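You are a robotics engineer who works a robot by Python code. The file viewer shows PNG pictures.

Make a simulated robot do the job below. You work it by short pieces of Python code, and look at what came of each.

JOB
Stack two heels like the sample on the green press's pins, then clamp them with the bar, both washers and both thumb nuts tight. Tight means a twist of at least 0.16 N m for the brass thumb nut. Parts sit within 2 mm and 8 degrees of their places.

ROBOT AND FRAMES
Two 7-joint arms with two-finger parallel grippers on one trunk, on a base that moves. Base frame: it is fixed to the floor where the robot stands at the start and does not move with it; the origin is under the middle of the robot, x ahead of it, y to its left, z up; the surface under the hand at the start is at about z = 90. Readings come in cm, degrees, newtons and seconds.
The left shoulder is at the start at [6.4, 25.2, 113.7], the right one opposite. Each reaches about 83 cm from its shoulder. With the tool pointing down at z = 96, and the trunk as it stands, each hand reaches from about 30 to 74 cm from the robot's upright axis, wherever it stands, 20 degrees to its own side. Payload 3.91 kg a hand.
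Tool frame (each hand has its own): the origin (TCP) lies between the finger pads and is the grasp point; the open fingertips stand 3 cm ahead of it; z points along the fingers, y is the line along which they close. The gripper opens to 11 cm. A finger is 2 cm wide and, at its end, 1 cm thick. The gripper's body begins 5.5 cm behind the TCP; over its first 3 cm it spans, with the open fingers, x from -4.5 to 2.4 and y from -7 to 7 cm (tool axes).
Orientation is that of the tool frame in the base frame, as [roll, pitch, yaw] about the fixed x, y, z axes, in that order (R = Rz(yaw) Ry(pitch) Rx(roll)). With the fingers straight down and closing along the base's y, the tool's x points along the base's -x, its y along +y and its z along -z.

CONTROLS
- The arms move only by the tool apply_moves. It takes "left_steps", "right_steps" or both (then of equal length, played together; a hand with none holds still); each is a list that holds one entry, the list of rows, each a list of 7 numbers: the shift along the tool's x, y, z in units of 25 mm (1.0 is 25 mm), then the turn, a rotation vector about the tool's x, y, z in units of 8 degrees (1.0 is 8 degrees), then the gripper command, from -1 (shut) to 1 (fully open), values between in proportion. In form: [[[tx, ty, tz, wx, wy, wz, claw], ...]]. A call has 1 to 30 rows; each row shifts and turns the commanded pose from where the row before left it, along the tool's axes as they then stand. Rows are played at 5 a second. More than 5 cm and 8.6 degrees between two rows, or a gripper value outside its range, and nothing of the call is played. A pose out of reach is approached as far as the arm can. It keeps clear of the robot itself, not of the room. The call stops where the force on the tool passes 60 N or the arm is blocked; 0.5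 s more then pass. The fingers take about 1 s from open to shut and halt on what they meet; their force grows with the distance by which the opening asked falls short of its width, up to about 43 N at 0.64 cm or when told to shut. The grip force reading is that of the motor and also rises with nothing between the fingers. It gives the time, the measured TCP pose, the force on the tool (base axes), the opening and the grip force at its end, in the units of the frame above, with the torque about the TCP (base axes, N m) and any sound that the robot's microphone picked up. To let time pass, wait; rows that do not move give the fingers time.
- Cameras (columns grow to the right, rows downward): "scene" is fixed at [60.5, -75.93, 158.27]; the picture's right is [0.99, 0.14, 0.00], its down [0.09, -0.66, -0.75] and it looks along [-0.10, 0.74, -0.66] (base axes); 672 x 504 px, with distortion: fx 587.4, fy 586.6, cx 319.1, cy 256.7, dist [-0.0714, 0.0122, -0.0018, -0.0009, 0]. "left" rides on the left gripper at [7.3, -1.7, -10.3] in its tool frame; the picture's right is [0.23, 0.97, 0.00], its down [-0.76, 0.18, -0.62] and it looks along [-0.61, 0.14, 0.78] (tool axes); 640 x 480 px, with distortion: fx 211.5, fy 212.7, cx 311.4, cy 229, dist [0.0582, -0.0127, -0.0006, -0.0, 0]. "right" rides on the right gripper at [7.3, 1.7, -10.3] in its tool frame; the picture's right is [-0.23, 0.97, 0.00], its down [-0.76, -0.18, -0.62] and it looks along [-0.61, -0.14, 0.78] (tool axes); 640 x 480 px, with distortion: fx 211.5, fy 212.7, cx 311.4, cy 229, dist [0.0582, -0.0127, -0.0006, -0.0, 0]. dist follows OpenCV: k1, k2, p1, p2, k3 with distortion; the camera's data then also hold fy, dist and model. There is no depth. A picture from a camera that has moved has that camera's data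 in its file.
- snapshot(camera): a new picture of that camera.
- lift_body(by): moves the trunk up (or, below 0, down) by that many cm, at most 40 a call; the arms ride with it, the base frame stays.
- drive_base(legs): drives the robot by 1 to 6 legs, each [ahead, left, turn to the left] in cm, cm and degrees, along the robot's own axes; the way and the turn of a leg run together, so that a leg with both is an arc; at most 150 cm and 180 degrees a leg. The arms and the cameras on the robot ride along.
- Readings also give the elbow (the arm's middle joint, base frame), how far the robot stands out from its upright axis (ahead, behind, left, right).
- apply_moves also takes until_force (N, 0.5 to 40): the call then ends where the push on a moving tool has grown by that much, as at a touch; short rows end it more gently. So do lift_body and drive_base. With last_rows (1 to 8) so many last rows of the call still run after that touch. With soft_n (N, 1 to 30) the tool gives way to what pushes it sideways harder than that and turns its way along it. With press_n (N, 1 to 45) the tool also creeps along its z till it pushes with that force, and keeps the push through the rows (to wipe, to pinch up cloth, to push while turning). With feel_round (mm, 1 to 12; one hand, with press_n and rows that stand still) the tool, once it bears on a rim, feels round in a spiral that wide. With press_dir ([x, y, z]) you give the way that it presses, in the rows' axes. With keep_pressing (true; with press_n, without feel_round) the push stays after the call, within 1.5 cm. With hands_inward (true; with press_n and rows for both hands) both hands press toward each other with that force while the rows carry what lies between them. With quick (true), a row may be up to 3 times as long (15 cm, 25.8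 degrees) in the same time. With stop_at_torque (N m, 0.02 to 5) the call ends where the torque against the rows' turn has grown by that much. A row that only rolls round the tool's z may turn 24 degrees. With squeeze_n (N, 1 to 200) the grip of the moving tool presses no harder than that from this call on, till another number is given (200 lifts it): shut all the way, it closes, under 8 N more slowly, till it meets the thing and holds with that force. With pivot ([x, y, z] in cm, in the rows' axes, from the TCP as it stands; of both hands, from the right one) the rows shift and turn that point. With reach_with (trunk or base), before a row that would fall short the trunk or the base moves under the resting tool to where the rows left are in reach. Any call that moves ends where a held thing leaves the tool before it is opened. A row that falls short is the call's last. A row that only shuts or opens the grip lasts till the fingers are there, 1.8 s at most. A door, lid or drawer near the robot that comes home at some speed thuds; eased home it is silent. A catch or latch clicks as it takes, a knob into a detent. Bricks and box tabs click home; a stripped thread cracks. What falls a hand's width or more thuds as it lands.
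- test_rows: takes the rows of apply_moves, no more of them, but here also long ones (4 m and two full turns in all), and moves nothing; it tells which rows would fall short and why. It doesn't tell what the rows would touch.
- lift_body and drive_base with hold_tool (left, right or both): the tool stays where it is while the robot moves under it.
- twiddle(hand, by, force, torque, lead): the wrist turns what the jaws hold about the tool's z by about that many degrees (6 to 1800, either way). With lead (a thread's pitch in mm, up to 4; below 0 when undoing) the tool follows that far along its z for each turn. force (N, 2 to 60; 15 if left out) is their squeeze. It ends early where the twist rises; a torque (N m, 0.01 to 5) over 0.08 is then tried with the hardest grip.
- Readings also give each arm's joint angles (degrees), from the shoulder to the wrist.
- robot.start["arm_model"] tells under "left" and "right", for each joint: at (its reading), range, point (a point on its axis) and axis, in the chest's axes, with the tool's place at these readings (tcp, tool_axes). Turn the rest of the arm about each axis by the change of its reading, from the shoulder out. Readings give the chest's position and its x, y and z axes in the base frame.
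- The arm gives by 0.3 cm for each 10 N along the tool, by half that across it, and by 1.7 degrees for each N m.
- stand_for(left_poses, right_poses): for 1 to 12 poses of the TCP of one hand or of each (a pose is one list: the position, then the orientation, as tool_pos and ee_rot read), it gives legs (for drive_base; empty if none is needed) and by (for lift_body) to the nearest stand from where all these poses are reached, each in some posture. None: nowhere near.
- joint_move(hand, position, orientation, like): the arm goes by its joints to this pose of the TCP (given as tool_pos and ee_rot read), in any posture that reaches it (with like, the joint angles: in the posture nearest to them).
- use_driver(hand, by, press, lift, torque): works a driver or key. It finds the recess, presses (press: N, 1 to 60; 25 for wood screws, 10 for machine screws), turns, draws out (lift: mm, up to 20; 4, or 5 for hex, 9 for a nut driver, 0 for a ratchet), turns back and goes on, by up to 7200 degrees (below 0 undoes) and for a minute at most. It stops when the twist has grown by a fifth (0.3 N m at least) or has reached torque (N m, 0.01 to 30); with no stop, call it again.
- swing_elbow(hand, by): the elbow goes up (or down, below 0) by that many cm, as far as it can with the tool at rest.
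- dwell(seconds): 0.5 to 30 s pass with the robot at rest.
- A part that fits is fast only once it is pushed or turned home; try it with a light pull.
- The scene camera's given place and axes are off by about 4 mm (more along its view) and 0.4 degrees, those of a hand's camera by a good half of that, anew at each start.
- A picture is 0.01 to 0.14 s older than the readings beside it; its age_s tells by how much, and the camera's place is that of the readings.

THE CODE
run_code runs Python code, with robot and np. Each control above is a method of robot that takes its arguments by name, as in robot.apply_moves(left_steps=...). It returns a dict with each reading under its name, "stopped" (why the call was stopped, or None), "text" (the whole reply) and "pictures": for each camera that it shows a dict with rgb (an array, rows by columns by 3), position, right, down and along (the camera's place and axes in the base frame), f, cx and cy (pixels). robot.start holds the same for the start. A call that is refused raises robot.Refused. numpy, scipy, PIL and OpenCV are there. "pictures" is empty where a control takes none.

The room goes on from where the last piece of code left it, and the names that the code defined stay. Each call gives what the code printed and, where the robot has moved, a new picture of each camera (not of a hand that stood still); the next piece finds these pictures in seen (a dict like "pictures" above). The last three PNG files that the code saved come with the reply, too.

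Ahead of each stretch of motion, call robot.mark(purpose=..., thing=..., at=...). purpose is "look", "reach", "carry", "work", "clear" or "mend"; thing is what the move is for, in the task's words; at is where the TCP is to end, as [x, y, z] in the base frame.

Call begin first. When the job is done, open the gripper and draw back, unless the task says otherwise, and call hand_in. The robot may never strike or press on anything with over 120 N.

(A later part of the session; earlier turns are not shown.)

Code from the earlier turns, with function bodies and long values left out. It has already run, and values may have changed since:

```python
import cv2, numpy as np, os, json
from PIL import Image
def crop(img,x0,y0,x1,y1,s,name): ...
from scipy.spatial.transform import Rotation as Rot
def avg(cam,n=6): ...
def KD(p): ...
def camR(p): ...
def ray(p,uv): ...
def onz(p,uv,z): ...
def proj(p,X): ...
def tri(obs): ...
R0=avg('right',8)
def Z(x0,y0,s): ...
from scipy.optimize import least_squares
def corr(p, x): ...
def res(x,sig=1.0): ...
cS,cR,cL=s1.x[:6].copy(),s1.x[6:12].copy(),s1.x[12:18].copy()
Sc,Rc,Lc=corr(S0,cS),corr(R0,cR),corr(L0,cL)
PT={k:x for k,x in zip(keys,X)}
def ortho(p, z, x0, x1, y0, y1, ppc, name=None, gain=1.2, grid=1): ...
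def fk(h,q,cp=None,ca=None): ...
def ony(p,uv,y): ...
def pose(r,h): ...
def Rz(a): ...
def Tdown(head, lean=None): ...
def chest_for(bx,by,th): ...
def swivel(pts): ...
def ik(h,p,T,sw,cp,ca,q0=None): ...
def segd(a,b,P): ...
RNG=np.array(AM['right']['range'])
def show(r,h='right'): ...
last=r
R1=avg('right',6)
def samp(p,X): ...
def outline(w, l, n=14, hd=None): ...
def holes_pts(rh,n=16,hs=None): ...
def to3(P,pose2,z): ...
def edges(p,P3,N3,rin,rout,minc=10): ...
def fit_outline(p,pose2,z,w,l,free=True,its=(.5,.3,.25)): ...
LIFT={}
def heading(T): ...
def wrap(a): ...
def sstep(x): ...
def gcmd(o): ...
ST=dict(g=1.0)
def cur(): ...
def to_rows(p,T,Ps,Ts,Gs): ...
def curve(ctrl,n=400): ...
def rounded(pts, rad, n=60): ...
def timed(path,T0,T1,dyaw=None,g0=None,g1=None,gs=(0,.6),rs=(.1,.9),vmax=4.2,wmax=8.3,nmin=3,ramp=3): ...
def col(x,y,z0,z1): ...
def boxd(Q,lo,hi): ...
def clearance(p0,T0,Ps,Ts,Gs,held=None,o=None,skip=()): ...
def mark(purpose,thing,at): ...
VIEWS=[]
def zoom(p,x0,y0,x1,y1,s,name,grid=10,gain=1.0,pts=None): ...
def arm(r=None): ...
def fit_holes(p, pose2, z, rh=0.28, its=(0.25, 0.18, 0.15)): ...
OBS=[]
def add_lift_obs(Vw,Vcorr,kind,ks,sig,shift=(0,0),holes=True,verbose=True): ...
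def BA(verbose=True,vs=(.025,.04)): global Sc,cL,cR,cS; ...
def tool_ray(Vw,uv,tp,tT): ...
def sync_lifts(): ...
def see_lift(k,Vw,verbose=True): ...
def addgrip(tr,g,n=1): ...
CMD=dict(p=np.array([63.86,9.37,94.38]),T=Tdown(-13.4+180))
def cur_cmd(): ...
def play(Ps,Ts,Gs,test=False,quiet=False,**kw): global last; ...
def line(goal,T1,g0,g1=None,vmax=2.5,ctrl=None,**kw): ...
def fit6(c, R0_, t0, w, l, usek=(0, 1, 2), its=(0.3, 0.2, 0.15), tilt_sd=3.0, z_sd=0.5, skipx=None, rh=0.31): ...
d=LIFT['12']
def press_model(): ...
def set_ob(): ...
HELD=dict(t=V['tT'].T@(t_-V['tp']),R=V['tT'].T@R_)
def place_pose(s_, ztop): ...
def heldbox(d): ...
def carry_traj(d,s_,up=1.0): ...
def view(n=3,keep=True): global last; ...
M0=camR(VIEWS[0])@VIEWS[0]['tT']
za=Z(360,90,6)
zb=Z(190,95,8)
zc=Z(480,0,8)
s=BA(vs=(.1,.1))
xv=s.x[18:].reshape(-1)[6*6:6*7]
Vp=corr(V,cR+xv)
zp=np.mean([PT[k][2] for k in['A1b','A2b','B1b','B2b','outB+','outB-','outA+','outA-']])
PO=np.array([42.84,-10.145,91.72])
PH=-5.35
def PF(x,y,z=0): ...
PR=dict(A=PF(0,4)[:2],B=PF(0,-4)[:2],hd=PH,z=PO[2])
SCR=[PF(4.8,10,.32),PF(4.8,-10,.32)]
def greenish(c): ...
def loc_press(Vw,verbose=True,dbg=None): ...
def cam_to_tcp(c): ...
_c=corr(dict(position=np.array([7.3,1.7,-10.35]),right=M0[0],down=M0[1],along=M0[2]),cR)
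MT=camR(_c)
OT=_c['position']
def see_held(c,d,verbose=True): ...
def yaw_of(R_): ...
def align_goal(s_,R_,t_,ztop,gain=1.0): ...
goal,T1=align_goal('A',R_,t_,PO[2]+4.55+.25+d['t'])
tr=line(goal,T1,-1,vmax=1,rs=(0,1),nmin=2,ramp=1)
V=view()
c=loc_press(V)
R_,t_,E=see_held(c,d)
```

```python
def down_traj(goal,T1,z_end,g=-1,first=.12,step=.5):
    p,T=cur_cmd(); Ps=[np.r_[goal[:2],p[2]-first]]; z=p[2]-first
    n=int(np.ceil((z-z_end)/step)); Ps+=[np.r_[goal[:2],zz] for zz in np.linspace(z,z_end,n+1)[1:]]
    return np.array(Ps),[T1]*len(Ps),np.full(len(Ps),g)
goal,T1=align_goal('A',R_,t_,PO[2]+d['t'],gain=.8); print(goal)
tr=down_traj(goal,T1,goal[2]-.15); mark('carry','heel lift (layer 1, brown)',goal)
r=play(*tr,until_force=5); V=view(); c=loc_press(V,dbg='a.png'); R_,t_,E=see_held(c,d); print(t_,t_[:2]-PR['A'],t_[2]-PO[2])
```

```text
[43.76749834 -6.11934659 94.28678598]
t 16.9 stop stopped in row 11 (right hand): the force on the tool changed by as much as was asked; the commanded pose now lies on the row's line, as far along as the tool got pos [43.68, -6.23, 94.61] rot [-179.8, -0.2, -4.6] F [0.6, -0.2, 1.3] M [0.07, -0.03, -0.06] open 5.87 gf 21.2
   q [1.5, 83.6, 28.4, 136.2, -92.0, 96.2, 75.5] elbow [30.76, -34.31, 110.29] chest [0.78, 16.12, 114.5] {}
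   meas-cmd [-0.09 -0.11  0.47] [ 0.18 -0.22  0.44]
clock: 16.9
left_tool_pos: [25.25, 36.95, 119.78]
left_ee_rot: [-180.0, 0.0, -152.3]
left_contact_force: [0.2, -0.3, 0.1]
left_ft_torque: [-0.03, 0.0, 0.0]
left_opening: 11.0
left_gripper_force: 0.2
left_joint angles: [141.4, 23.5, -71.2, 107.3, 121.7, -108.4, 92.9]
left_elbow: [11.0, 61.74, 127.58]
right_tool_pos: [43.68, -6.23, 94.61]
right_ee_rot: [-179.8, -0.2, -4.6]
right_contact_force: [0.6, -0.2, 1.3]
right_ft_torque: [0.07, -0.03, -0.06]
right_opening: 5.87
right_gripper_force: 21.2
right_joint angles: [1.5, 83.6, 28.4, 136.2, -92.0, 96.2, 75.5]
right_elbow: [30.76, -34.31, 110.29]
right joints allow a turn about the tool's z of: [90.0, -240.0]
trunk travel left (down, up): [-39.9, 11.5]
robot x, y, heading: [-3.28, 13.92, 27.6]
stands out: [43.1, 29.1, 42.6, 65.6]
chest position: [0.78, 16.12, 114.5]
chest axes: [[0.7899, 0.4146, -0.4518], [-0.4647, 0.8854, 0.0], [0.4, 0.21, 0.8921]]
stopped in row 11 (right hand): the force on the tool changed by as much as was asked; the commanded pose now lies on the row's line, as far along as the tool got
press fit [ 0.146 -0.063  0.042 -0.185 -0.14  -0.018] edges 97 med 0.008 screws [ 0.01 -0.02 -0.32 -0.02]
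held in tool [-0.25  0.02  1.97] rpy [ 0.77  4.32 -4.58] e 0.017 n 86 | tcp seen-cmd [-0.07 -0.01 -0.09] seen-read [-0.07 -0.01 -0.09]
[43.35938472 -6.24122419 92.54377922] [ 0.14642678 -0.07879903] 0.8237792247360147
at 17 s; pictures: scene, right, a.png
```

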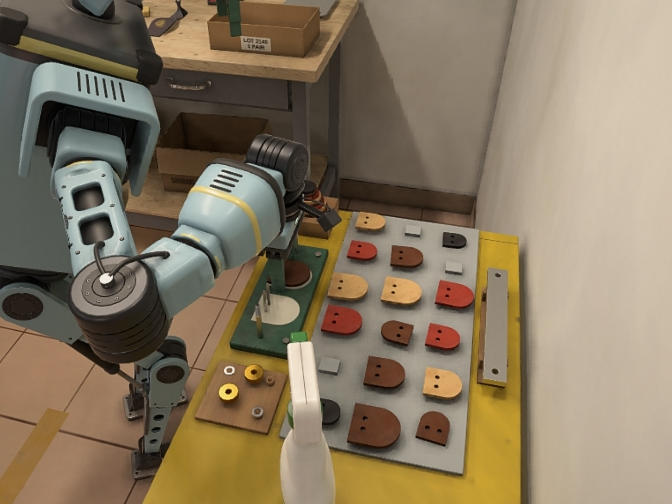

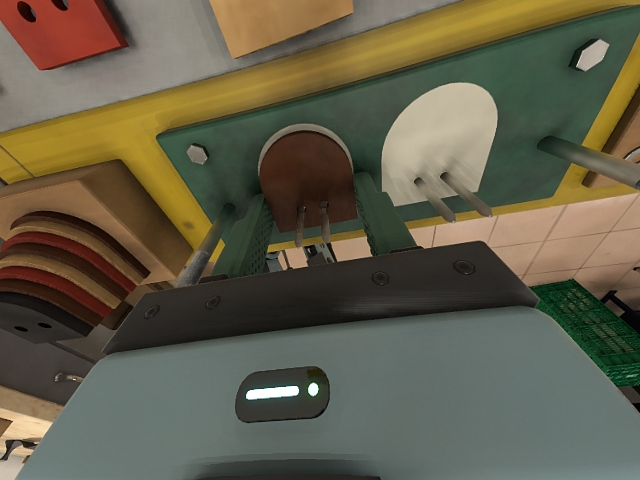

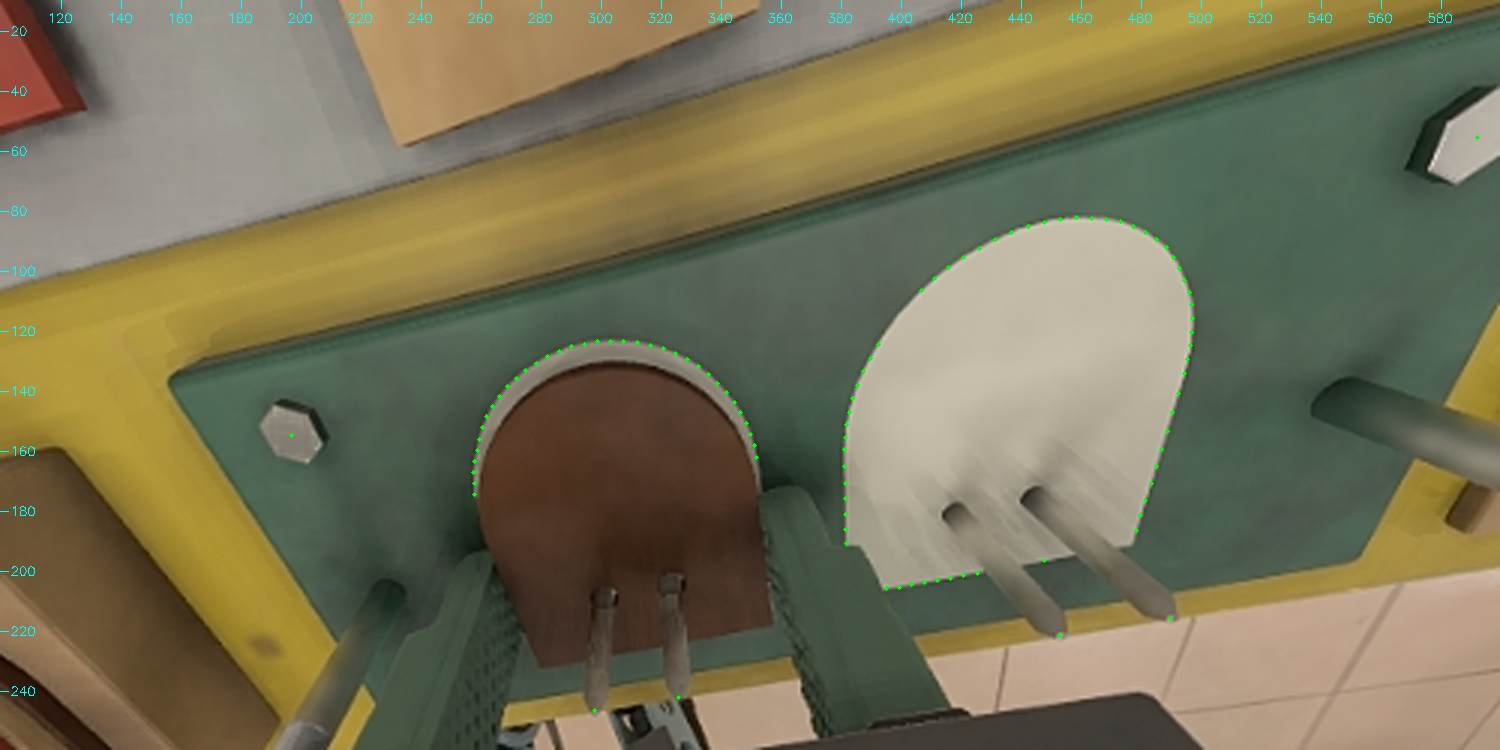

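```python
TIP=2.8
def jac(q,cp,ca):
    a,B,pts=fk('right',q,cp,ca); J=np.zeros((6,7))
    for i in range(7):
        q2=np.array(q,float); q2[i]+=.01; a2,B2,_=fk('right',q2,cp,ca)
        J[:,i]=np.r_[(a2-a)/100,Rot.from_matrix(B2@B.T).as_rotvec()]/np.radians(.01)
    return a,B,pts,J
def sim(q,Ps,Ts,k=0.,qn=None,sub=2,W=np.ones(7)):
    q=np.array(q,float); cp,ca=last['chest position'],last['chest axes']; out=[]
    for P,T in zip(Ps,Ts):
        for f in range(sub,0,-1):
            a,B,pts,J=jac(q,cp,ca); e=np.r_[(P-a)/100,Rot.from_matrix(T@B.T).as_rotvec()]/f
            Jp=W[:,None]*np.linalg.pinv(J*W); dq=np.degrees(Jp@e)
            if k: dq+=(np.eye(7)-Jp@J)@(k*(qn-q))
            q+=dq
        out.append(q.copy())
    return np.array(out)
q1=[-34.4,138.3,41.9,83.1,-63.6,66.9,67.9]; p1=np.array([63.86,9.37,94.38]); g1=np.array([43.55,-6.17,99.92])
trc=timed(curve([p1,p1+[0,0,6],[p1[0],p1[1],g1[2]+3],g1+[5,0,3],g1+[0,0,3],g1]),Tdown(166.6),Tdown(174.4),g0=-1,g1=-1)
print('real',[9.4,86.1,31.5,136.1,-82.7,102.3,78.5])
for k in(0,.01,.03,.1): print(k,np.round(sim(q1,trc[0],trc[1],k,RNG.mean(1),4)[-1],1))
q0=[15.9,140.0,43.5,111.4,-36.0,90.2,-133.5]; p0=np.array([39.85,9.52,123.14]); g0=np.array([63.2,9.17,98.74])
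tr0=timed(curve([p0,p0+[8,0,-4],g0+[0,0,12],g0]),Tdown(27.8),Tdown(166.4),dyaw=-221.4,g0=1,g1=1,rs=(0,.97))
print('real',[-27.5,138.8,38.7,85.4,-59.8,69.2,67.7])
for k in(0,.01,.03): print(k,np.round(sim(q0,tr0[0],tr0[1],k,RNG.mean(1),2)[-1],1))
def side(p,xp,y0,y1,z0,z1,ppc):
    ys=y0+(np.arange(int((y1-y0)*ppc))+.5)/ppc; zs=z1-(np.arange(int((z1-z0)*ppc))+.5)/ppc; YY,ZZ=np.meshgrid(ys,zs)
    uv=proj(p,np.c_[np.full(YY.size,xp),YY.ravel(),ZZ.ravel()]).reshape(*YY.shape,2).astype(np.float32)
    im=np.ascontiguousarray(cv2.remap(p['rgb'],uv[...,0],uv[...,1],cv2.INTER_CUBIC))
    for y in range(int(y0)+1,int(y1),2): cv2.putText(im,str(y),(int((y-y0)*ppc)-14,16),0,.4,(0,255,255),1); cv2.line(im,(int((y-y0)*ppc),18),(int((y-y0)*ppc),26),(0,255,255))
    for z in range(int(z0)+1,int(z1),2): cv2.putText(im,str(z),(2,int((z1-z)*ppc)+4),0,.4,(0,255,255),1)
    return im
Image.fromarray(np.hstack([side(corr(R0,cR),53.8,-54,-32,88,120,24),side(corr(R1,cR),53.8,-54,-32,88,120,24)])).save('a.png')
S3=avg('scene',3); a,B,pts=arm(); zoom(S3,60,120,360,360,4.5,'b.png',grid=20,gain=1.2,pts=proj(Sc,np.array([pts[5]+(pts[3]-pts[5])*f/30.9 for f in range(0,31,5)])))
```

```text
real [9.4, 86.1, 31.5, 136.1, -82.7, 102.3, 78.5]
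0 [  8.3  86.3  31.9 135.3 -82.9 101.8  77.8]
0.01 [ 35.  117.5 -11.2 135.4 -71.5  69.7  70.6]
0.03 [ 23.9 146.3 -18.1 135.3 -50.2  41.7  52. ]
0.1 [ 18.4 159.4 -22.7 135.3 -29.9  32.   32.9]
real [-27.5, 138.8, 38.7, 85.4, -59.8, 69.2, 67.7]
0 [-18.  174.7 -11.   84.6   5.2  50.5  26.5]
0.01 [-17.4 170.6  -6.2  84.6  -3.1  50.4  32.2]
0.03 [-17.1 166.9  -1.9  84.6 -10.3  50.9  37.3]
at 17 s; pictures: a.png, b.png
```

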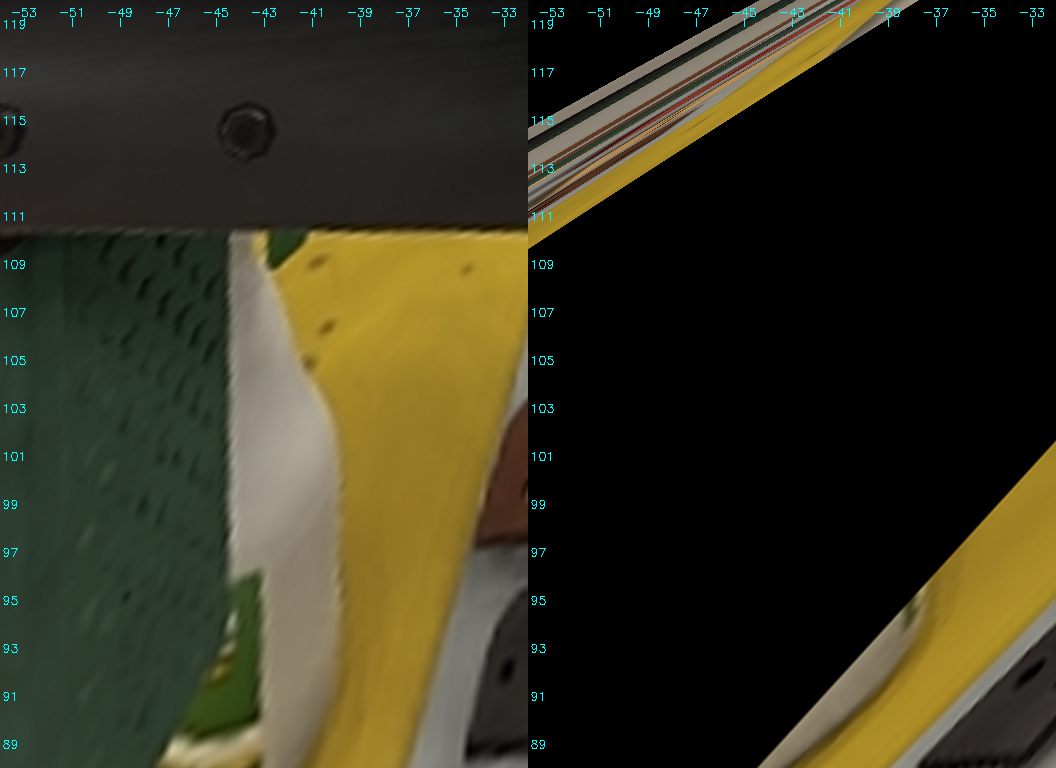

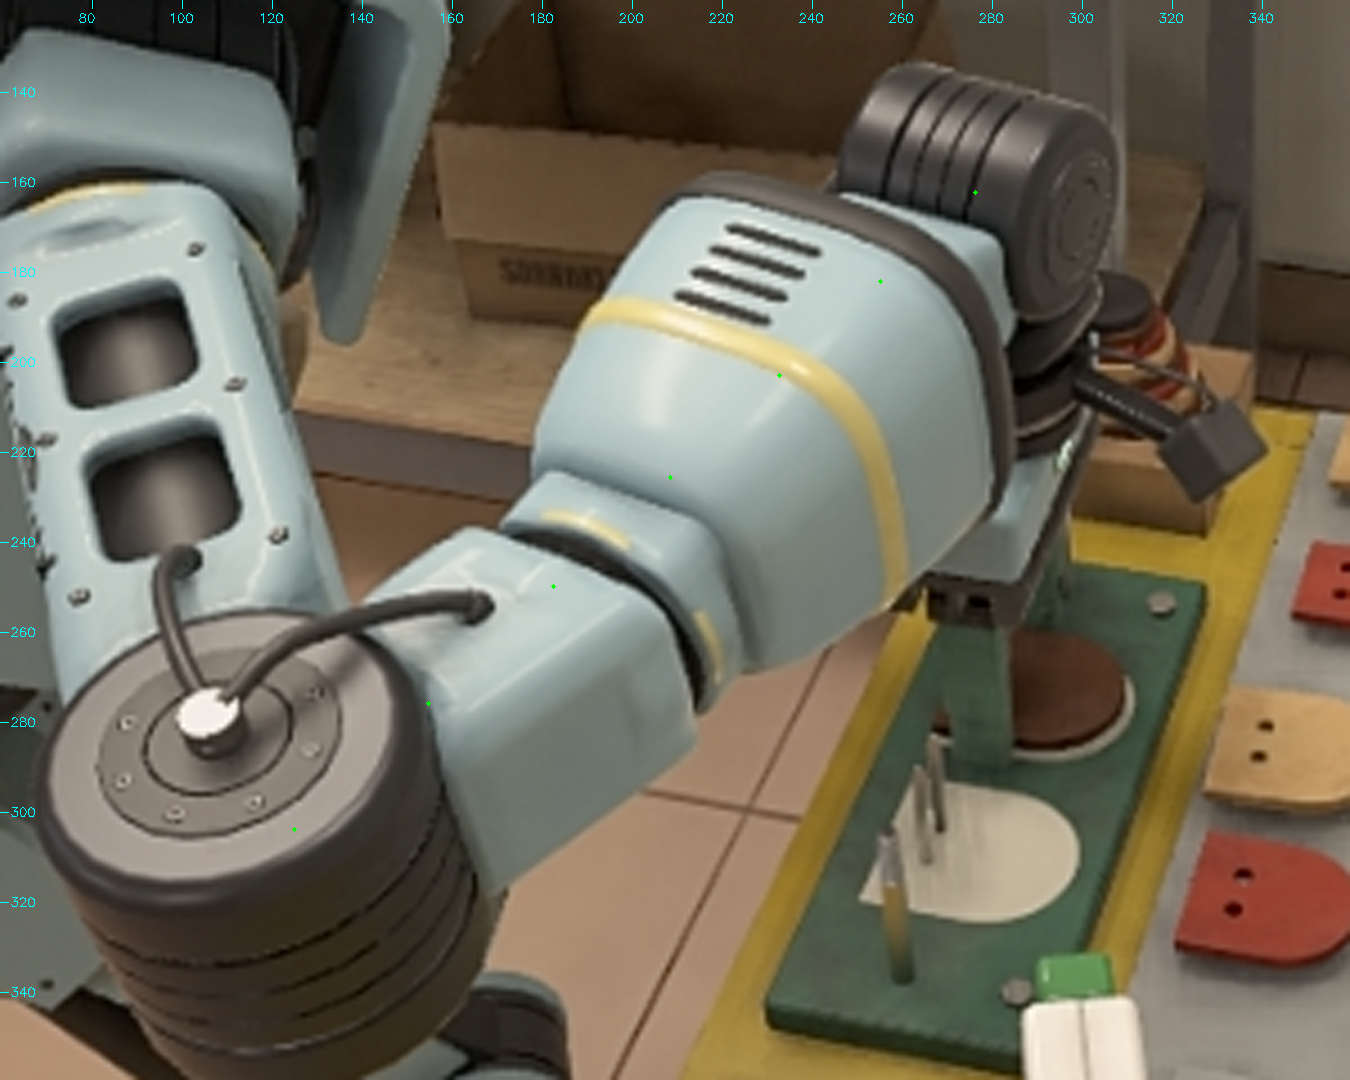

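```python
BOTP=np.array([[53.3+.14*i,-40.6-i*.95,z] for i in range(8) for z in(114.5,115.7)]+[[53.6,-42,110],[53.5,-41.5,112],[54,-44.5,108],[53.9,-43,104],[53.8,-41.5,100]])
def arm_clear(q):
    a,B,pts=fk('right',q,last['chest position'],last['chest axes']); w,e=pts[5],pts[3]; u=(e-w)/np.linalg.norm(e-w)
    best=99
    for s_,rad in [(0,4.7),(3,4.7),(5,5),(7,6.2),(9,6.3),(11,6.3),(13,6.1),(15,5.8),(17,5.4),(20,4.5),(24,4.5),(28,6),(31,6.8)]:
        v=BOTP-(w+u*s_); al=v@u; pr=np.linalg.norm(v-al[:,None]*u,axis=1)
        dd=np.hypot(np.maximum(np.abs(al)-(1 if s_ else 3),0),np.maximum(pr-rad,0))+np.minimum(pr-rad,0)*(np.abs(al)<1.5)
        best=min(best,dd.min()-1.2)
    return best,swivel(pts),pts[3]
def report(q,tr):
    Q=sim(q,tr[0],tr[1]); cl=[arm_clear(a) for a in Q]; m=np.minimum(Q-RNG[:,0],RNG[:,1]-Q).min(0)
    return 'bottle %.1f sw %.0f q %s margin %.0f(j%d)'%(min(c[0] for c in cl),cl[-1][1],np.round(Q[-1]).astype(int).tolist(),m.min(),m.argmin()+1),Q[-1]
def Tl(hd,lean=0):
    # camera on the round side; lean>0 tips the hand toward the round end
    return Tdown(hd+180,lean=Rz(hd)@np.array([0,lean,0.]))
qn=last['right_joint angles']; p,T=cur_cmd(); print('swivel now',arm_clear(qn))
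cp,ca=last['chest position'],last['chest axes']
for sw in(None,70,50,35):
    q=qn if sw is None else ik('right',p,T,sw,cp,ca,qn)[0]
    print('start swivel',sw,np.round(q),np.round(arm_clear(q)[2],1))
    for k,lean in(('62',0),('62',20),('61',0),('61',-20),('63',0),('52',0),('53',0)):
        d=LIFT[k]; T1=Tl(d['pose'][2],lean); g=np.r_[d['pose'][:2],d['z']-.6]-T1[:,2]*TIP
        path=curve([p,p+[0,0,9],p+[0,0,10],g+[0,3,10],g+[0,0,8],g]); print('   ',k,lean,report(q,timed(path,T,T1,g0=0,g1=0))[0])
```

```text
swivel now (np.float64(15.762638602608934), np.float64(96.46392350321237), array([ 30.75441365, -34.13790454, 110.39331431]))
start swivel None [  2.  84.  28. 136. -92.  96.  76.] [ 30.8 -34.1 110.4]
    62 0 bottle -0.2 sw 110 q [5, 77, 39, 79, -106, 103, 12] margin -5(j6)
    62 20 bottle 1.2 sw 65 q [-23, 104, 27, 52, -67, 97, 1] margin -4(j6)
    61 0 bottle 2.6 sw 123 q [2, 64, 52, 95, -113, 115, 13] margin -11(j6)
    61 -20 bottle 4.6 sw 134 q [0, 50, 62, 110, -123, 105, 9] margin -8(j6)
    63 0 bottle 3.1 sw 62 q [-30, 108, 32, 48, -64, 78, -82] margin 4(j6)
    52 0 bottle 5.7 sw 95 q [2, 86, 29, 88, -94, 94, 27] margin 4(j6)
    53 0 bottle 7.3 sw 65 q [-25, 110, 32, 61, -68, 77, 15] margin 8(j4)
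start swivel 70 [-148.   72.  166.  136.  -84.   71.   75.] [ 30.8 -32.6 123.3]
    62 0 bottle -0.3 sw 69 q [-132, 77, 141, 79, -74, 76, 12] margin -81(j1)
    62 20 bottle 1.5 sw 54 q [-198, 71, 192, 52, -58, 93, -1] margin -132(j1)
    61 0 bottle 2.6 sw 62 q [-121, 67, 124, 95, -71, 69, 15] margin -81(j1)
    61 -20 bottle 4.8 sw 59 q [-108, 58, 109, 110, -83, 44, 23] margin -81(j1)
    63 0 bottle 3.4 sw 55 q [-206, 70, 202, 48, -58, 75, -83] margin -140(j1)
    52 0 bottle 5.8 sw 75 q [-148, 80, 164, 88, -80, 79, 27] margin -82(j1)
    53 0 bottle 7.9 sw 54 q [-200, 66, 197, 61, -59, 72, 12] margin -134(j1)
start swivel 50 [-158.   55.  166.  136.  -76.   52.   71.] [ 30.9 -27.7 131.9]
    62 0 bottle -0.1 sw 60 q [-143, 72, 145, 79, -67, 71, 10] margin -90(j1)
    62 20 bottle 1.9 sw 47 q [-196, 68, 185, 52, -52, 90, -3] margin -130(j1)
    61 0 bottle 2.6 sw 55 q [-130, 64, 128, 95, -66, 64, 13] margin -90(j1)
    61 -20 bottle 4.8 sw 53 q [-117, 56, 112, 110, -78, 39, 22] margin -90(j1)
    63 0 bottle 3.6 sw 52 q [-205, 68, 198, 48, -55, 74, -84] margin -139(j1)
    52 0 bottle 6.5 sw 60 q [-160, 70, 163, 88, -68, 69, 23] margin -94(j1)
    53 0 bottle 8.4 sw 48 q [-198, 63, 190, 61, -53, 69, 10] margin -132(j1)
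start swivel 35 [-164.   42.  163.  136.  -67.   38.   64.] [ 31.1 -22.2 136.9]
    62 0 bottle 0.1 sw 52 q [-152, 68, 147, 79, -60, 66, 8] margin -95(j1)
    62 20 bottle 2.2 sw 41 q [-196, 66, 179, 52, -46, 88, -5] margin -130(j1)
    61 0 bottle 2.6 sw 49 q [-137, 61, 130, 95, -60, 60, 10] margin -95(j1)
    61 -20 bottle 4.8 sw 46 q [-125, 54, 115, 110, -73, 33, 19] margin -95(j1)
    63 0 bottle 3.7 sw 50 q [-205, 68, 196, 48, -53, 73, -85] margin -139(j1)
    52 0 bottle 7.2 sw 49 q [-165, 64, 161, 88, -59, 62, 20] margin -99(j1)
    53 0 bottle 8.8 sw 42 q [-197, 60, 185, 61, -47, 67, 8] margin -131(j1)
at 17 s; pictures: none, as the robot has not moved
```

```python
for k,leans in(('62',(0,10,15,20,25)),('61',(0,-10)),('63',(0,))):
    d=LIFT[k]
    for lean in leans:
        T1=Tl(d['pose'][2],lean); g=np.r_[d['pose'][:2],d['z']-.6]+Rz(d['pose'][2])@[.5*(k=='62'),0,0]-T1[:,2]*TIP; out=[]
        for sw in(0,15,30,45,65):
            q,e,pts=ik('right',g,T1,sw,cp,ca,[0,125,-20,70,-45,60,0]); m=np.minimum(q-RNG[:,0],RNG[:,1]-q)
            out.append('%d: %.1f m%d(j%d)'%(sw,arm_clear(q)[0],m.min(),m.argmin()+1))
        print(k,lean,' | '.join(out),np.round(q))
```

```text
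62 0 0: 3.5 m10(j2) | 15: 2.2 m17(j2) | 30: 1.2 m24(j2) | 45: 0.4 m31(j2) | 65: -0.2 m41(j6) [ 39. 105. -33.  77. -71.  74.  11.]
62 10 0: 3.8 m13(j2) | 15: 2.9 m19(j2) | 30: 1.9 m26(j2) | 45: 1.0 m34(j2) | 65: 0.1 m29(j6) [  9. 103.  -4.  65. -68.  86.   6.]
62 15 0: 4.4 m15(j2) | 15: 3.5 m21(j2) | 30: 2.4 m27(j2) | 45: 1.5 m31(j6) | 65: 0.6 m23(j6) [-10. 103.  14.  58. -68.  92.   4.]
62 20 0: 5.0 m16(j2) | 15: 4.1 m22(j2) | 30: 3.1 m28(j2) | 45: 2.3 m24(j6) | 65: 1.6 m17(j6) [-28. 105.  32.  50. -68.  98.   1.]
62 25 0: 5.6 m18(j2) | 15: 4.8 m23(j6) | 30: 4.1 m20(j6) | 45: 3.4 m16(j6) | 65: 2.8 m10(j6) [-44. 108.  47.  40. -69. 104.  -4.]
61 0 0: 2.4 m5(j2) | 15: 2.7 m12(j2) | 30: 2.7 m19(j2) | 45: 2.7 m26(j2) | 65: 2.5 m35(j2) [ 65. 112. -58.  95. -73.  71.  15.]
61 -10 0: 2.8 m3(j2) | 15: 3.0 m10(j2) | 30: 3.2 m16(j2) | 45: 3.4 m23(j2) | 65: 3.4 m30(j2) [ 73. 117. -67. 103. -79.  60.  19.]
63 0 0: 6.7 m15(j2) | 15: 5.7 m21(j2) | 30: 4.7 m26(j2) | 45: 4.0 m32(j2) | 65: 3.1 m33(j1) [-32. 107.  37.  48. -67.  79. -81.]
at 17 s; pictures: none, as the robot has not moved
```

```python
def sim(q,Ps,Ts,sub=2,soft=np.array([8,8,8,4,8,8,8])):
    q=np.array(q,float); cp,ca=last['chest position'],last['chest axes']; out=[]
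    for P,T in zip(Ps,Ts):
        for f in range(sub,0,-1):
            a,B,pts,J=jac(q,cp,ca); e=np.r_[(P-a)/100,Rot.from_matrix(T@B.T).as_rotvec()]/f
            dq=np.degrees(np.linalg.pinv(J)@e); n=np.linalg.svd(J)[2][-1]
            ex=np.maximum(q+dq-(RNG[:,1]-soft),0)+np.minimum(q+dq-(RNG[:,0]+soft),0); i=np.abs(ex).argmax()
            if abs(ex[i])>0 and abs(n[i])>.15: dq-=n*np.clip(ex[i]/n[i],-10,10)
            q+=dq
        out.append(q.copy())
    return np.array(out)
def joint_path(q0,q1,n=20):
    Q=np.linspace(q0,q1,n+1); F=[fk('right',q,last['chest position'],last['chest axes']) for q in Q]
    return Q,np.array([f[0] for f in F]),[f[1] for f in F]
d=LIFT['62']; p,T=cur_cmd(); up=np.r_[p[:2],PO[2]+6.9+TIP+1.5]
qup=sim(qn,np.linspace(p,up,5)[1:],[T]*4)[-1]; print('after rise',np.round(qup))
T1=Tl(d['pose'][2]); g=np.r_[d['pose'][:2],d['z']-.6+TIP]+Rz(d['pose'][2])@[.4,0,0]
for dz,dy in((7,0),(7,2),(5,3)):
    H=g+[0,dy,dz]
    for sw in(5,12):
        q1,e,_=ik('right',H,T1,sw,cp,ca,[0,125,-20,70,-15,60,0]); Q,Ps,Ts=joint_path(qup,q1)
        print(dz,dy,sw,np.round(q1),'min z',round(Ps[:,2].min(),1),'max z',round(Ps[:,2].max(),1),'tilt',round(max(np.degrees(np.arccos(-t[2,2])) for t in Ts)),'bottle',round(min(arm_clear(q)[0] for q in Q),1),clearance(Ps[0],Ts[0],Ps[1:],Ts[1:],[gcmd(7.5)]*20))
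        tr=timed(curve([H,g+[0,0,3],g]),T1,T1,g0=0,g1=0); s_,qg=report(q1,tr); print('    down',s_)
        gb=np.r_[PR['B'],100]; tr=timed(curve([g,g+[0,0,5],g+[0,6,9],gb+[5,0,3],gb+[0,0,3],gb]),T1,Tl(PH),g0=0,g1=0); print('    carry',report(qg,tr)[0])
print(np.round(Ps,1))
```

```text
after rise [  9.  89.  37. 134. -78. 104.  77.]
code33:23: RuntimeWarning: invalid value encountered in arccos
  print(dz,dy,sw,np.round(q1),'min z',round(Ps[:,2].min(),1),'max z',round(Ps[:,2].max(),1),'tilt',round(max(np.degrees(np.arccos(-t[2,2])) for t in Ts)),'bottle',round(min(arm_clear(q)[0] for q in Q),1),clearance(Ps[0],Ts[0],Ps[1:],Ts[1:],[gcmd(7.5)]*20))
7 0 5 [  1. 140. -47.  76.  -6.  58. -23.] min z 93.1 max z 102.9 tilt 36 bottle 5.0 {'studN': 3.6, 'studF': 0.2, 'pinsA': -0.1, 'pinsB': 0.2, 'bottle': 1.3}
    down bottle 3.1 sw 5 q [-4, 134, -43, 78, -7, 49, -22] margin 8(j2)
    carry bottle 3.7 sw 43 q [42, 139, -36, 135, -59, 51, 44] margin 8(j2)
7 0 12 [  5. 137. -44.  76. -14.  58. -18.] min z 93.7 max z 102.9 tilt 32 bottle 5.0 {'studF': -0.1, 'pinsA': 0.5, 'pinsB': 1.1, 'bottle': 1.3}
    down bottle 2.5 sw 11 q [-1, 132, -41, 78, -15, 50, -17] margin 11(j2)
    carry bottle 3.2 sw 43 q [42, 139, -36, 135, -59, 51, 44] margin 8(j2)
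7 2 5 [  2. 142. -46.  79.  -6.  56. -21.] min z 93.5 max z 102.9 tilt 36 bottle 6.4 {'studN': 3.8, 'studF': 0.1, 'pinsA': -0.1, 'pinsB': 0.3, 'bottle': 3.0}
    down bottle 2.7 sw 9 q [-2, 132, -41, 78, -12, 50, -19] margin 9(j2)
    carry bottle 3.3 sw 43 q [42, 139, -36, 135, -59, 51, 44] margin 8(j2)
7 2 12 [  5. 139. -43.  79. -14.  57. -15.] min z 94.1 max z 102.9 tilt 32 bottle 6.4 {'studF': -0.2, 'pinsA': 0.6, 'pinsB': 1.2, 'bottle': 3.0}
    down bottle 2.5 sw 12 q [-1, 131, -41, 78, -16, 50, -17] margin 10(j2)
    carry bottle 3.1 sw 43 q [42, 139, -36, 135, -59, 51, 44] margin 8(j2)
5 3 5 [ -0. 141. -44.  82.  -6.  53. -20.] min z 92.6 max z 102.9 tilt 36 bottle 6.6 {'studN': 3.8, 'studF': -0.1, 'pinsA': 0.2, 'pinsB': 0.6, 'bottle': 3.9}
    down bottle 2.8 sw 9 q [-2, 133, -42, 78, -12, 50, -19] margin 9(j2)
    carry bottle 3.4 sw 43 q [42, 139, -36, 135, -59, 51, 44] margin 8(j2)
5 3 12 [  4. 138. -41.  82. -15.  54. -14.] min z 93.2 max z 102.9 tilt 31 bottle 6.6 {'studF': -0.4, 'pinsA': 0.9, 'pinsB': 1.4, 'bottle': 3.9}
    down bottle 2.5 sw 12 q [0, 131, -40, 78, -16, 50, -16] margin 10(j2)
    carry bottle 3.1 sw 43 q [42, 139, -36, 135, -59, 51, 44] margin 8(j2)
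[[ 43.7  -6.2 102.9]
 [ 43.6  -5.9 101.9]
 [ 43.5  -5.6 101. ]
 [ 43.6  -5.5 100. ]
 [ 43.7  -5.5  99.1]
 [ 43.8  -5.7  98.3]
 [ 44.1  -6.   97.4]
 [ 44.6  -6.4  96.6]
 [ 45.1  -7.   95.9]
 [ 45.8  -7.8  95.2]
 [ 46.7  -8.8  94.5]
 [ 47.6 -10.   94. ]
 [ 48.7 -11.4  93.6]
 [ 49.9 -13.1  93.3]
 [ 51.2 -15.   93.2]
 [ 52.6 -17.1  93.3]
 [ 54.1 -19.5  93.8]
 [ 55.5 -22.   94.6]
 [ 57.  -24.7  95.7]
 [ 58.5 -27.5  97.3]
 [ 59.9 -30.3  99.4]]
at 17 s; pictures: none, as the robot has not moved
```

```python
for name,H,via,lean in [('a',g+[0,4,6],[60,-10,106],0),('b',g+[0,4,6],[70,-8,106],0),('c',g+[2,5,6],[68,-10,106],0),('d',g+[0,6,7],[66,-6,106],0),('e',g+[0,4,6],[56,-14,106],12),('f',g+[0,4,6],[56,-14,106],18)]:
    T1=Tl(d['pose'][2],lean); H=H+np.array([0,0,-TIP])-T1[:,2]*TIP
    path=curve([p,p+[0,0,7],p+[0,0,11],via,H+[0,3,3],H]); tr=timed(path,T,T1,g0=gcmd(6.7),g1=gcmd(7.4),gs=(.3,.8),rs=(.3,.95))
    Q=sim(qn,tr[0],tr[1]); print(name,len(Q),np.round(Q[-1]),'j2',np.round(Q[::2,1]),'j6max',Q[:,5].max().round(),np.round(arm_clear(Q[-1])[:2],1),clearance(p,T,*tr),'xmax',tr[0][:,0].max().round(1))
```

```text
a 12 [  2.  83.  42.  83. -99. 107.  20.] j2 [84. 88. 90. 89. 87. 83.] j6max 108.0 [  2.6 107.9] {'studF': 0.7, 'pinsA': 2.1, 'pinsB': 2.0} xmax 59.9
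b 12 [  4.  83.  42.  83. -99. 107.  20.] j2 [84. 90. 97. 98. 92. 84.] j6max 108.0 [  2.6 108.2] {'studF': 0.7, 'pinsA': 2.3, 'pinsB': 2.0} xmax 61.0
c 12 [  6.  89.  32.  79. -93. 101.  20.] j2 [84. 89. 95. 98. 96. 90.] j6max 101.0 [ 3.2 99.5] {'studF': 0.7, 'pinsA': 2.2, 'pinsB': 2.0} xmax 62.2
d 12 [  9.  84.  36.  85. -98. 108.  24.] j2 [84. 90. 97. 98. 93. 86.] j6max 108.0 [  4.1 107.9] {'studF': 0.7, 'pinsA': 2.3, 'pinsB': 2.0} xmax 60.3
e 11 [ -2.  97.  30.  69. -82. 104.  15.] j2 [84. 86. 87. 90. 96. 97.] j6max 112.0 [ 2.8 87.4] {'studF': 0.7, 'pinsA': 1.9, 'pinsB': 2.0} xmax 60.5
f 11 [ -8. 105.  24.  61. -71. 103.  11.] j2 [ 84.  86.  88.  93. 103. 105.] j6max 111.0 [ 3.8 74.1] {'studF': 0.7, 'pinsA': 1.9, 'pinsB': 2.0} xmax 60.8
at 17 s; pictures: none, as the robot has not moved
```

```python
LIFT['12']['done']=True
def grasp_pose(d,lean=0,dx=0.,dz=0.):
    hd=d['pose'][2]; T1=Tl(hd,lean)
    tipc=np.r_[d['pose'][:2],d['z']-d['t']+dz+.95*abs(np.sin(np.radians(lean)))]+Rz(hd)@[dx,0,0]
    return tipc-T1[:,2]*TIP,T1
def prepend_grip(tr,g):
    p,T=cur_cmd(); return np.r_[[p],tr[0]],[T]+list(tr[1]),np.r_[g,tr[2]]
d=LIFT['62']; g,T1=grasp_pose(d,20,dx=.3,dz=-.15); H=g+[0,4,5.5]; p,T=cur_cmd(); o=gcmd(7.0)
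path=curve([p,p+[0,0,7],p+[0,0,11],[56,-14,106],H+[0,3,3],H]); tr=timed(path,T,T1,g0=o,g1=o,rs=(.4,.97))
print(report(qn,tr)[0],clearance(p,T,*tr),play(*tr,test=True),H)
mark('reach','heel lift (layer 1, brown)',H)
r=play(*prepend_grip(tr,o)); print(arm_clear(r['right_joint angles']))
```

```text
bottle 4.0 sw 72 q [-12, 106, 26, 59, -69, 104, 9] margin 4(j6) {'studF': 0.5, 'pinsA': 2.1, 'pinsB': 1.8} every row is in reach [ 60.74488212 -29.39965341  99.90157949]
t 20.0 stop None pos [60.68, -29.37, 99.84] rot [-180.0, 19.9, -5.2] F [-0.3, 0.5, 0.4] M [0.01, -0.01, -0.01] open 6.95 gf 0.1
   q [-13.6, 104.9, 28.6, 59.3, -70.3, 104.7, 10.2] elbow [36.37, -29.59, 119.43] chest [0.76, 16.05, 114.59] {}
   meas-cmd [-0.06  0.03 -0.06] [-0.01 -0.1  -0.51]
(np.float64(3.832494889732085), np.float64(73.48332008909267), array([ 36.30533832, -29.66518199, 119.55393413]))
at 20 s; pictures: scene, right
```

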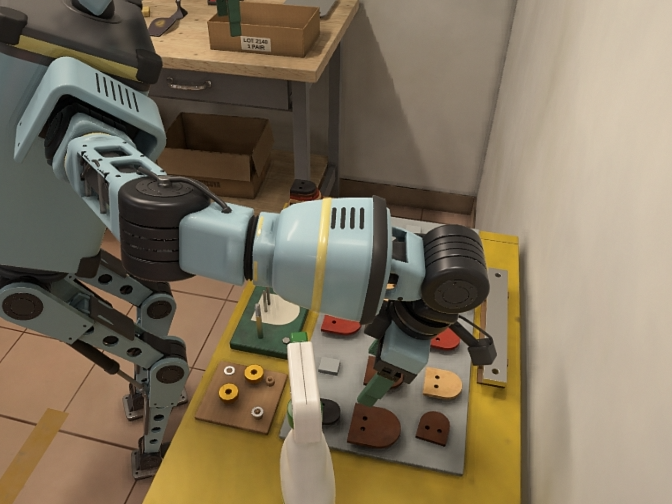

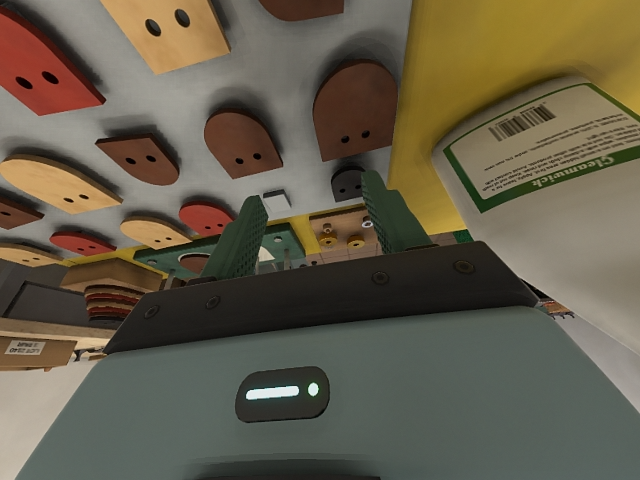

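```python
mark('reach','heel lift (layer 1, brown)',H)
r=robot.swing_elbow(hand='right',by=10); last=r; show(r); print(arm_clear(r['right_joint angles']),r['text'].splitlines()[-1])
V=view(); 
def cam_of(Vw):
    # mean of the two pose readings
    c=corr(Vw,cR); tp,tT=cam_to_tcp(c); c=dict(c); c['position']=c['position']+(Vw['tp']-tp)/2; return c
c=cam_of(V)
for k in('62','52','42','53','43','61'):
    dd=LIFT[k]; x,e,E=fit_outline(c,dd['pose'],dd['z'],dd['w'],dd['l'],free=False); print(k,np.round(dd['pose'],2),round(dd['z'],2),np.round(x[:3],2),round(e,3))
zoom(V,180,40,420,260,5.5,'a.png',gain=1.4)
```

```text
t 21.8 stop None pos [60.78, -29.13, 99.78] rot [179.9, 20.2, -5.1] F [0.6, 0.1, 0.2] M [0.01, -0.02, 0.01] open 6.95 gf 0.2
   q [-11.2, 130.7, -23.5, 59.0, -22.8, 84.8, -9.0] elbow [39.41, -21.5, 128.21] chest [0.79, 16.13, 114.4] {}
(np.float64(7.759215026120713), np.float64(17.491365393089943), array([ 39.45737013, -21.41314726, 128.1486389 ])) chest axes: [[0.7892, 0.414, -0.4536], [-0.4646, 0.8855, -0.0002], [0.4015, 0.2109, 0.8912]]
62 [ 59.49 -33.3   -4.69] 92.2 [ 59.47 -33.2   -5.18] 0.033
52 [ 60.65 -24.45  -3.99] 92.24 [ 60.67 -24.35  -3.72] 0.014
42 [ 63.35 -16.7  166.89] 92.25 [ 63.38 -16.58 168.31] 0.012
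53 [ 68.89 -25.25  -5.39] 92.26 [ 68.89 -25.13  -5.31] 0.012
43 [ 69.16 -16.64  -8.73] 92.25 [ 69.17 -16.5   -9.61] 0.01
61 [ 53.75 -32.07  -2.45] 92.16 [ 53.6  -31.89  -1.79] 0.025
at 22 s; pictures: scene, a.png
```

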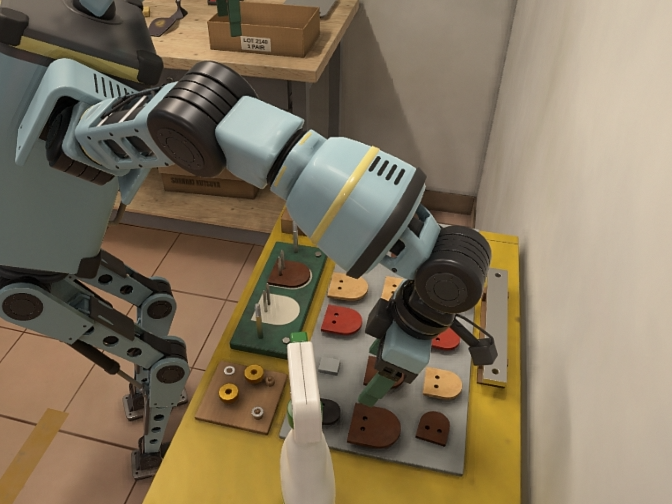

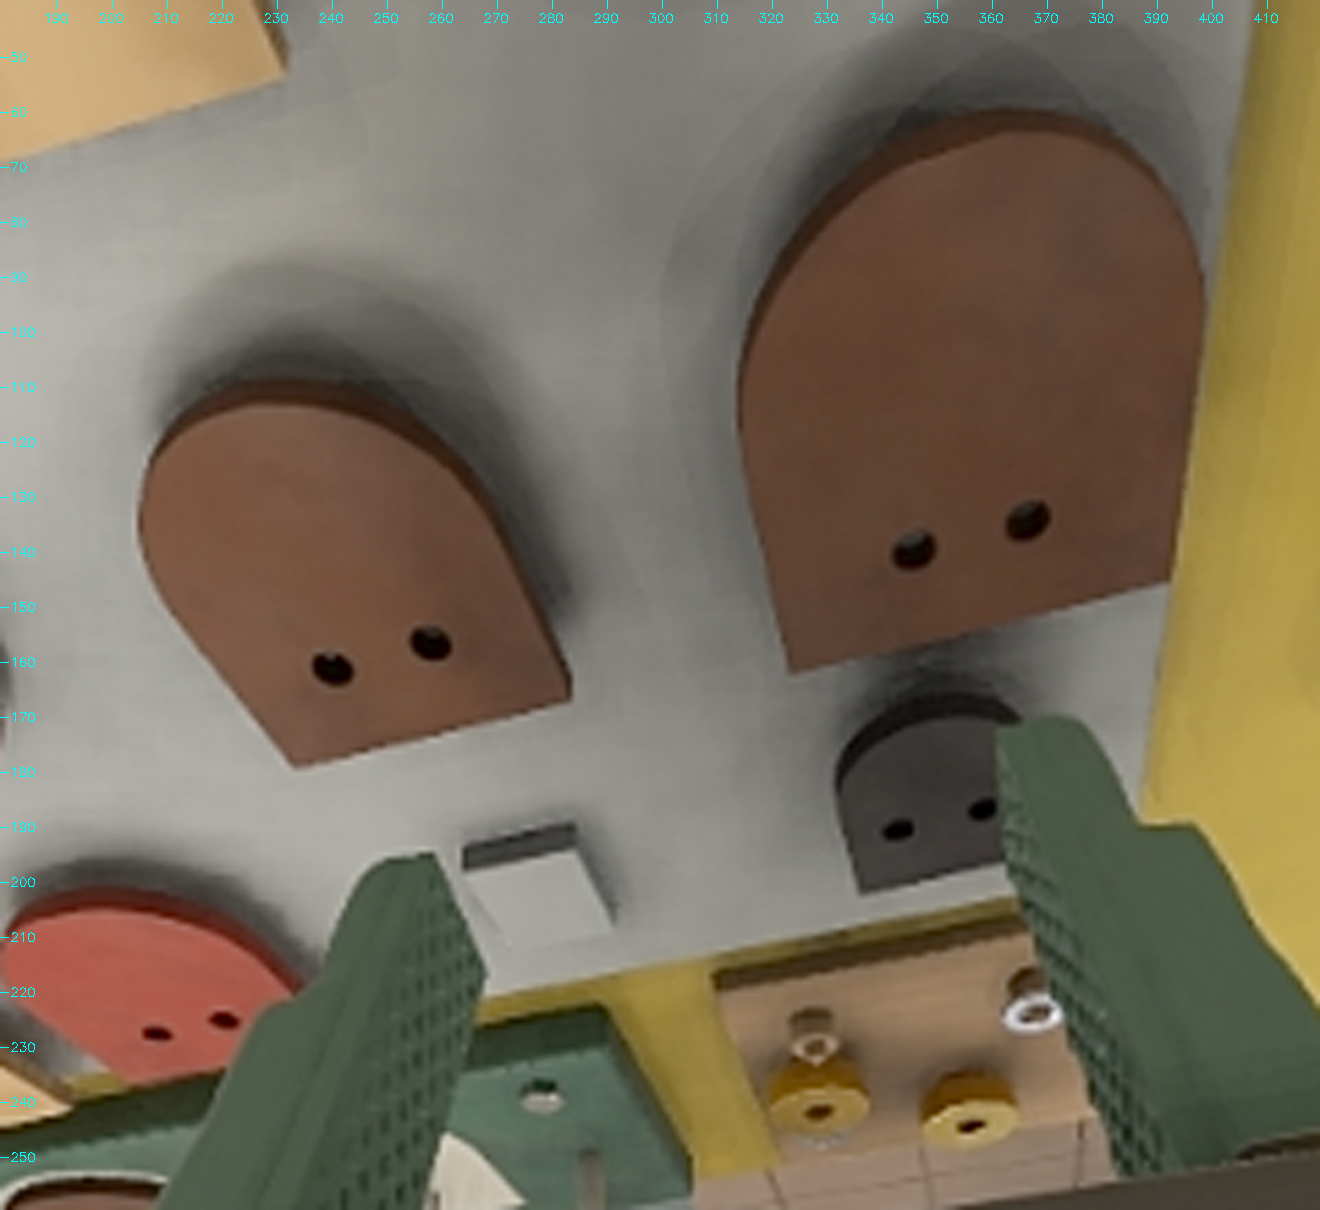

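```python
def fit6(c,R0_,t0,w,l,th=.6,its=(.35,.25,.2),tilt_sd=2.,z_sd=.3,rh=.31):
    P,N,K=outline(w,l); Ph,Nh=holes_pts(rh); nO=len(P)
    P=np.c_[np.r_[P,Ph],np.zeros(nO+len(Ph))]; N=np.c_[np.r_[N,Nh],np.zeros(len(P))]; ish=np.arange(len(P))>=nO
    x=np.zeros(7); o=np.array(c['position'])
    def RT(x): return R0_@Rot.from_rotvec(np.radians(x[3:6])).as_matrix(),t0+x[:3]
    for it,rr in enumerate(its):
        R_,t_=RT(x); P3=P@R_.T+t_; N3=N@R_.T
        t=np.full(len(P),np.nan); t[~ish]=edges(c,P3[~ish],N3[~ish],rr+.05,rr+.1,minc=6); t[ish]=edges(c,P3[ish],N3[ish],rr+.05,min(rr,.22),minc=6)
        ok=~np.isnan(t); D=(P3+np.nan_to_num(t)[:,None]*N3)-o
        face=(((o-P3)*N3).sum(1)>0)&~ish
        def f(x):
            R_,t_=RT(x); Dl=D@R_; ol=(o-t_)@R_
            e=((ol+Dl*(-ol[2]/Dl[:,2])[:,None]-P)*N).sum(1)-x[6]*ish
            e2=((ol+Dl*((-th-ol[2])/Dl[:,2])[:,None]-P)*N).sum(1)
            e=np.where(face&(np.abs(e2)<np.abs(e)),e2,e)*np.where(face,.6 if it else .15,1); e=e[ok]/(.02 if it else .05)
            return np.r_[np.sign(e)*np.sqrt(np.log1p(e**2)),x[3]/tilt_sd,x[4]/tilt_sd,x[2]/z_sd,x[6]/.02]
        s=least_squares(f,x,x_scale=[.02,.02,.05,1,1,.3,.02]); x=s.x
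    R_,t_=RT(x); return R_,t_,np.median(np.abs(s.fun[:-4]))*.02,(D+o)[ok]
def see_lift(k,Vw,tilt_sd=.3):
    d=LIFT[k]; c=cam_of(Vw)
    x,e,E=fit_outline(c,d['pose'],d['z'],d['w'],d['l'],free=False)
    R_,t_,e,E=fit6(c,Rz(x[2]),np.r_[x[:2],d['z']],d['w'],d['l'],d['t'],tilt_sd=tilt_sd,z_sd=.08)
    print(k,'was',np.round(d['pose'],2),round(d['z'],2),'now',np.round(t_,2),np.round(Rot.from_matrix(R_).as_euler('xyz',degrees=True),2),'e',round(e,3),'n',len(E))
    assert np.linalg.norm(t_[:2]-d['pose'][:2])<.6 and e<.03
    d['pose']=np.r_[t_[:2],yaw_of(R_)]; d['z']=(d['z']+t_[2])/2; return R_,t_
def track_err(Vw): return cam_to_tcp(cam_of(Vw))[0]-CMD['p']
def set_held_from(d):
    tp,tT=cur(); HELD['t']=tT.T@(np.r_[d['pose'][:2],d['z']]-tp); HELD['t'][1]=0
    HELD['R']=tT.T@Rz(wrap(heading(tT)-180))
def see_held(c,d,verbose=True,z_sd=.1):
    tp,tT=cam_to_tcp(c)
    R_,t_,e,E=fit6(c,tT@HELD['R'],tp+tT@HELD['t'],d['w'],d['l'],d['t'],z_sd=z_sd,tilt_sd=1.)
    HELD['t']=tT.T@(t_-tp); HELD['R']=tT.T@R_; HELD['e']=e
    if verbose: print('held in tool',np.round(HELD['t'],2),'rpy',np.round(Rot.from_matrix(R_).as_euler('xyz',degrees=True),2),'e',round(e,3),'n',len(E),'| tcp seen-cmd',np.round(tp-CMD['p'],2),'seen-read',np.round(tp-cur()[0],2))
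    return R_,t_,E
see_lift('62',V); d=LIFT['62']; g,T1=grasp_pose(d,20,dx=.3,dz=-.12); err=track_err(V); print('err',err)
goal=g-err*.5; tr=addgrip(line(goal,T1,ST['g'],ctrl=[goal+[0,1,4.5],goal+[0,0,4],goal+[0,0,2.5]],rs=(0,.6)),-1)
print(report(last['right_joint angles'],tr)[0],clearance(*cur_cmd(),*tr,o=7),np.round(tr[0]-goal,2))
mark('reach','heel lift (layer 1, brown)',goal); r=play(*tr,squeeze_n=20); print(arm_clear(r['right_joint angles']))
set_held_from(d); V=view(); c=cam_of(V); R_,t_,E=see_held(c,d,z_sd=.15); print(t_)
zoom(V,220,100,420,280,7,'a.png',gain=1.4,pts=proj(c,E))
```

```text
62 was [ 59.49 -33.3   -4.69] 92.2 now [ 59.57 -33.18  92.36] [ 0.05 -0.12 -4.69] e 0.007 n 86
err [-0.05351517  0.19477881 -0.1248945 ]
bottle 4.0 sw 16 q [-21, 125, -20, 51, -23, 83, -14] margin 17(j2) {'bottle': 4.0} [[-0.08  3.32  5.14]
 [-0.04  2.02  4.7 ]
 [-0.01  0.43  3.46]
 [-0.    0.03  1.76]
 [-0.    0.    0.59]
 [ 0.    0.    0.  ]
 [ 0.    0.    0.  ]]
t 24.5 stop None pos [60.89, -33.46, 94.72] rot [179.9, 20.2, -5.1] F [-0.6, 0.1, 0.2] M [0.0, -0.02, 0.01] open 5.86 gf 16.9
   q [-20.9, 124.4, -19.1, 50.4, -23.5, 83.6, -13.7] elbow [40.78, -23.24, 123.43] chest [0.78, 16.09, 114.41] {}
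   meas-cmd [ 0.04 -0.08  0.14] [-0.08  0.21 -0.38]
(np.float64(3.9035571203841943), np.float64(16.284409509957012), array([ 40.58581267, -23.12364765, 123.47436884]))
held in tool [-0.41 -0.    2.74] rpy [-0.22  0.19 -4.89] e 0.009 n 86 | tcp seen-cmd [ 0.03 -0.04  0.19] seen-read [-0.02  0.04  0.05]
[ 59.5530379  -33.30942074  92.34309258]
at 25 s; pictures: scene, right, a.png
```

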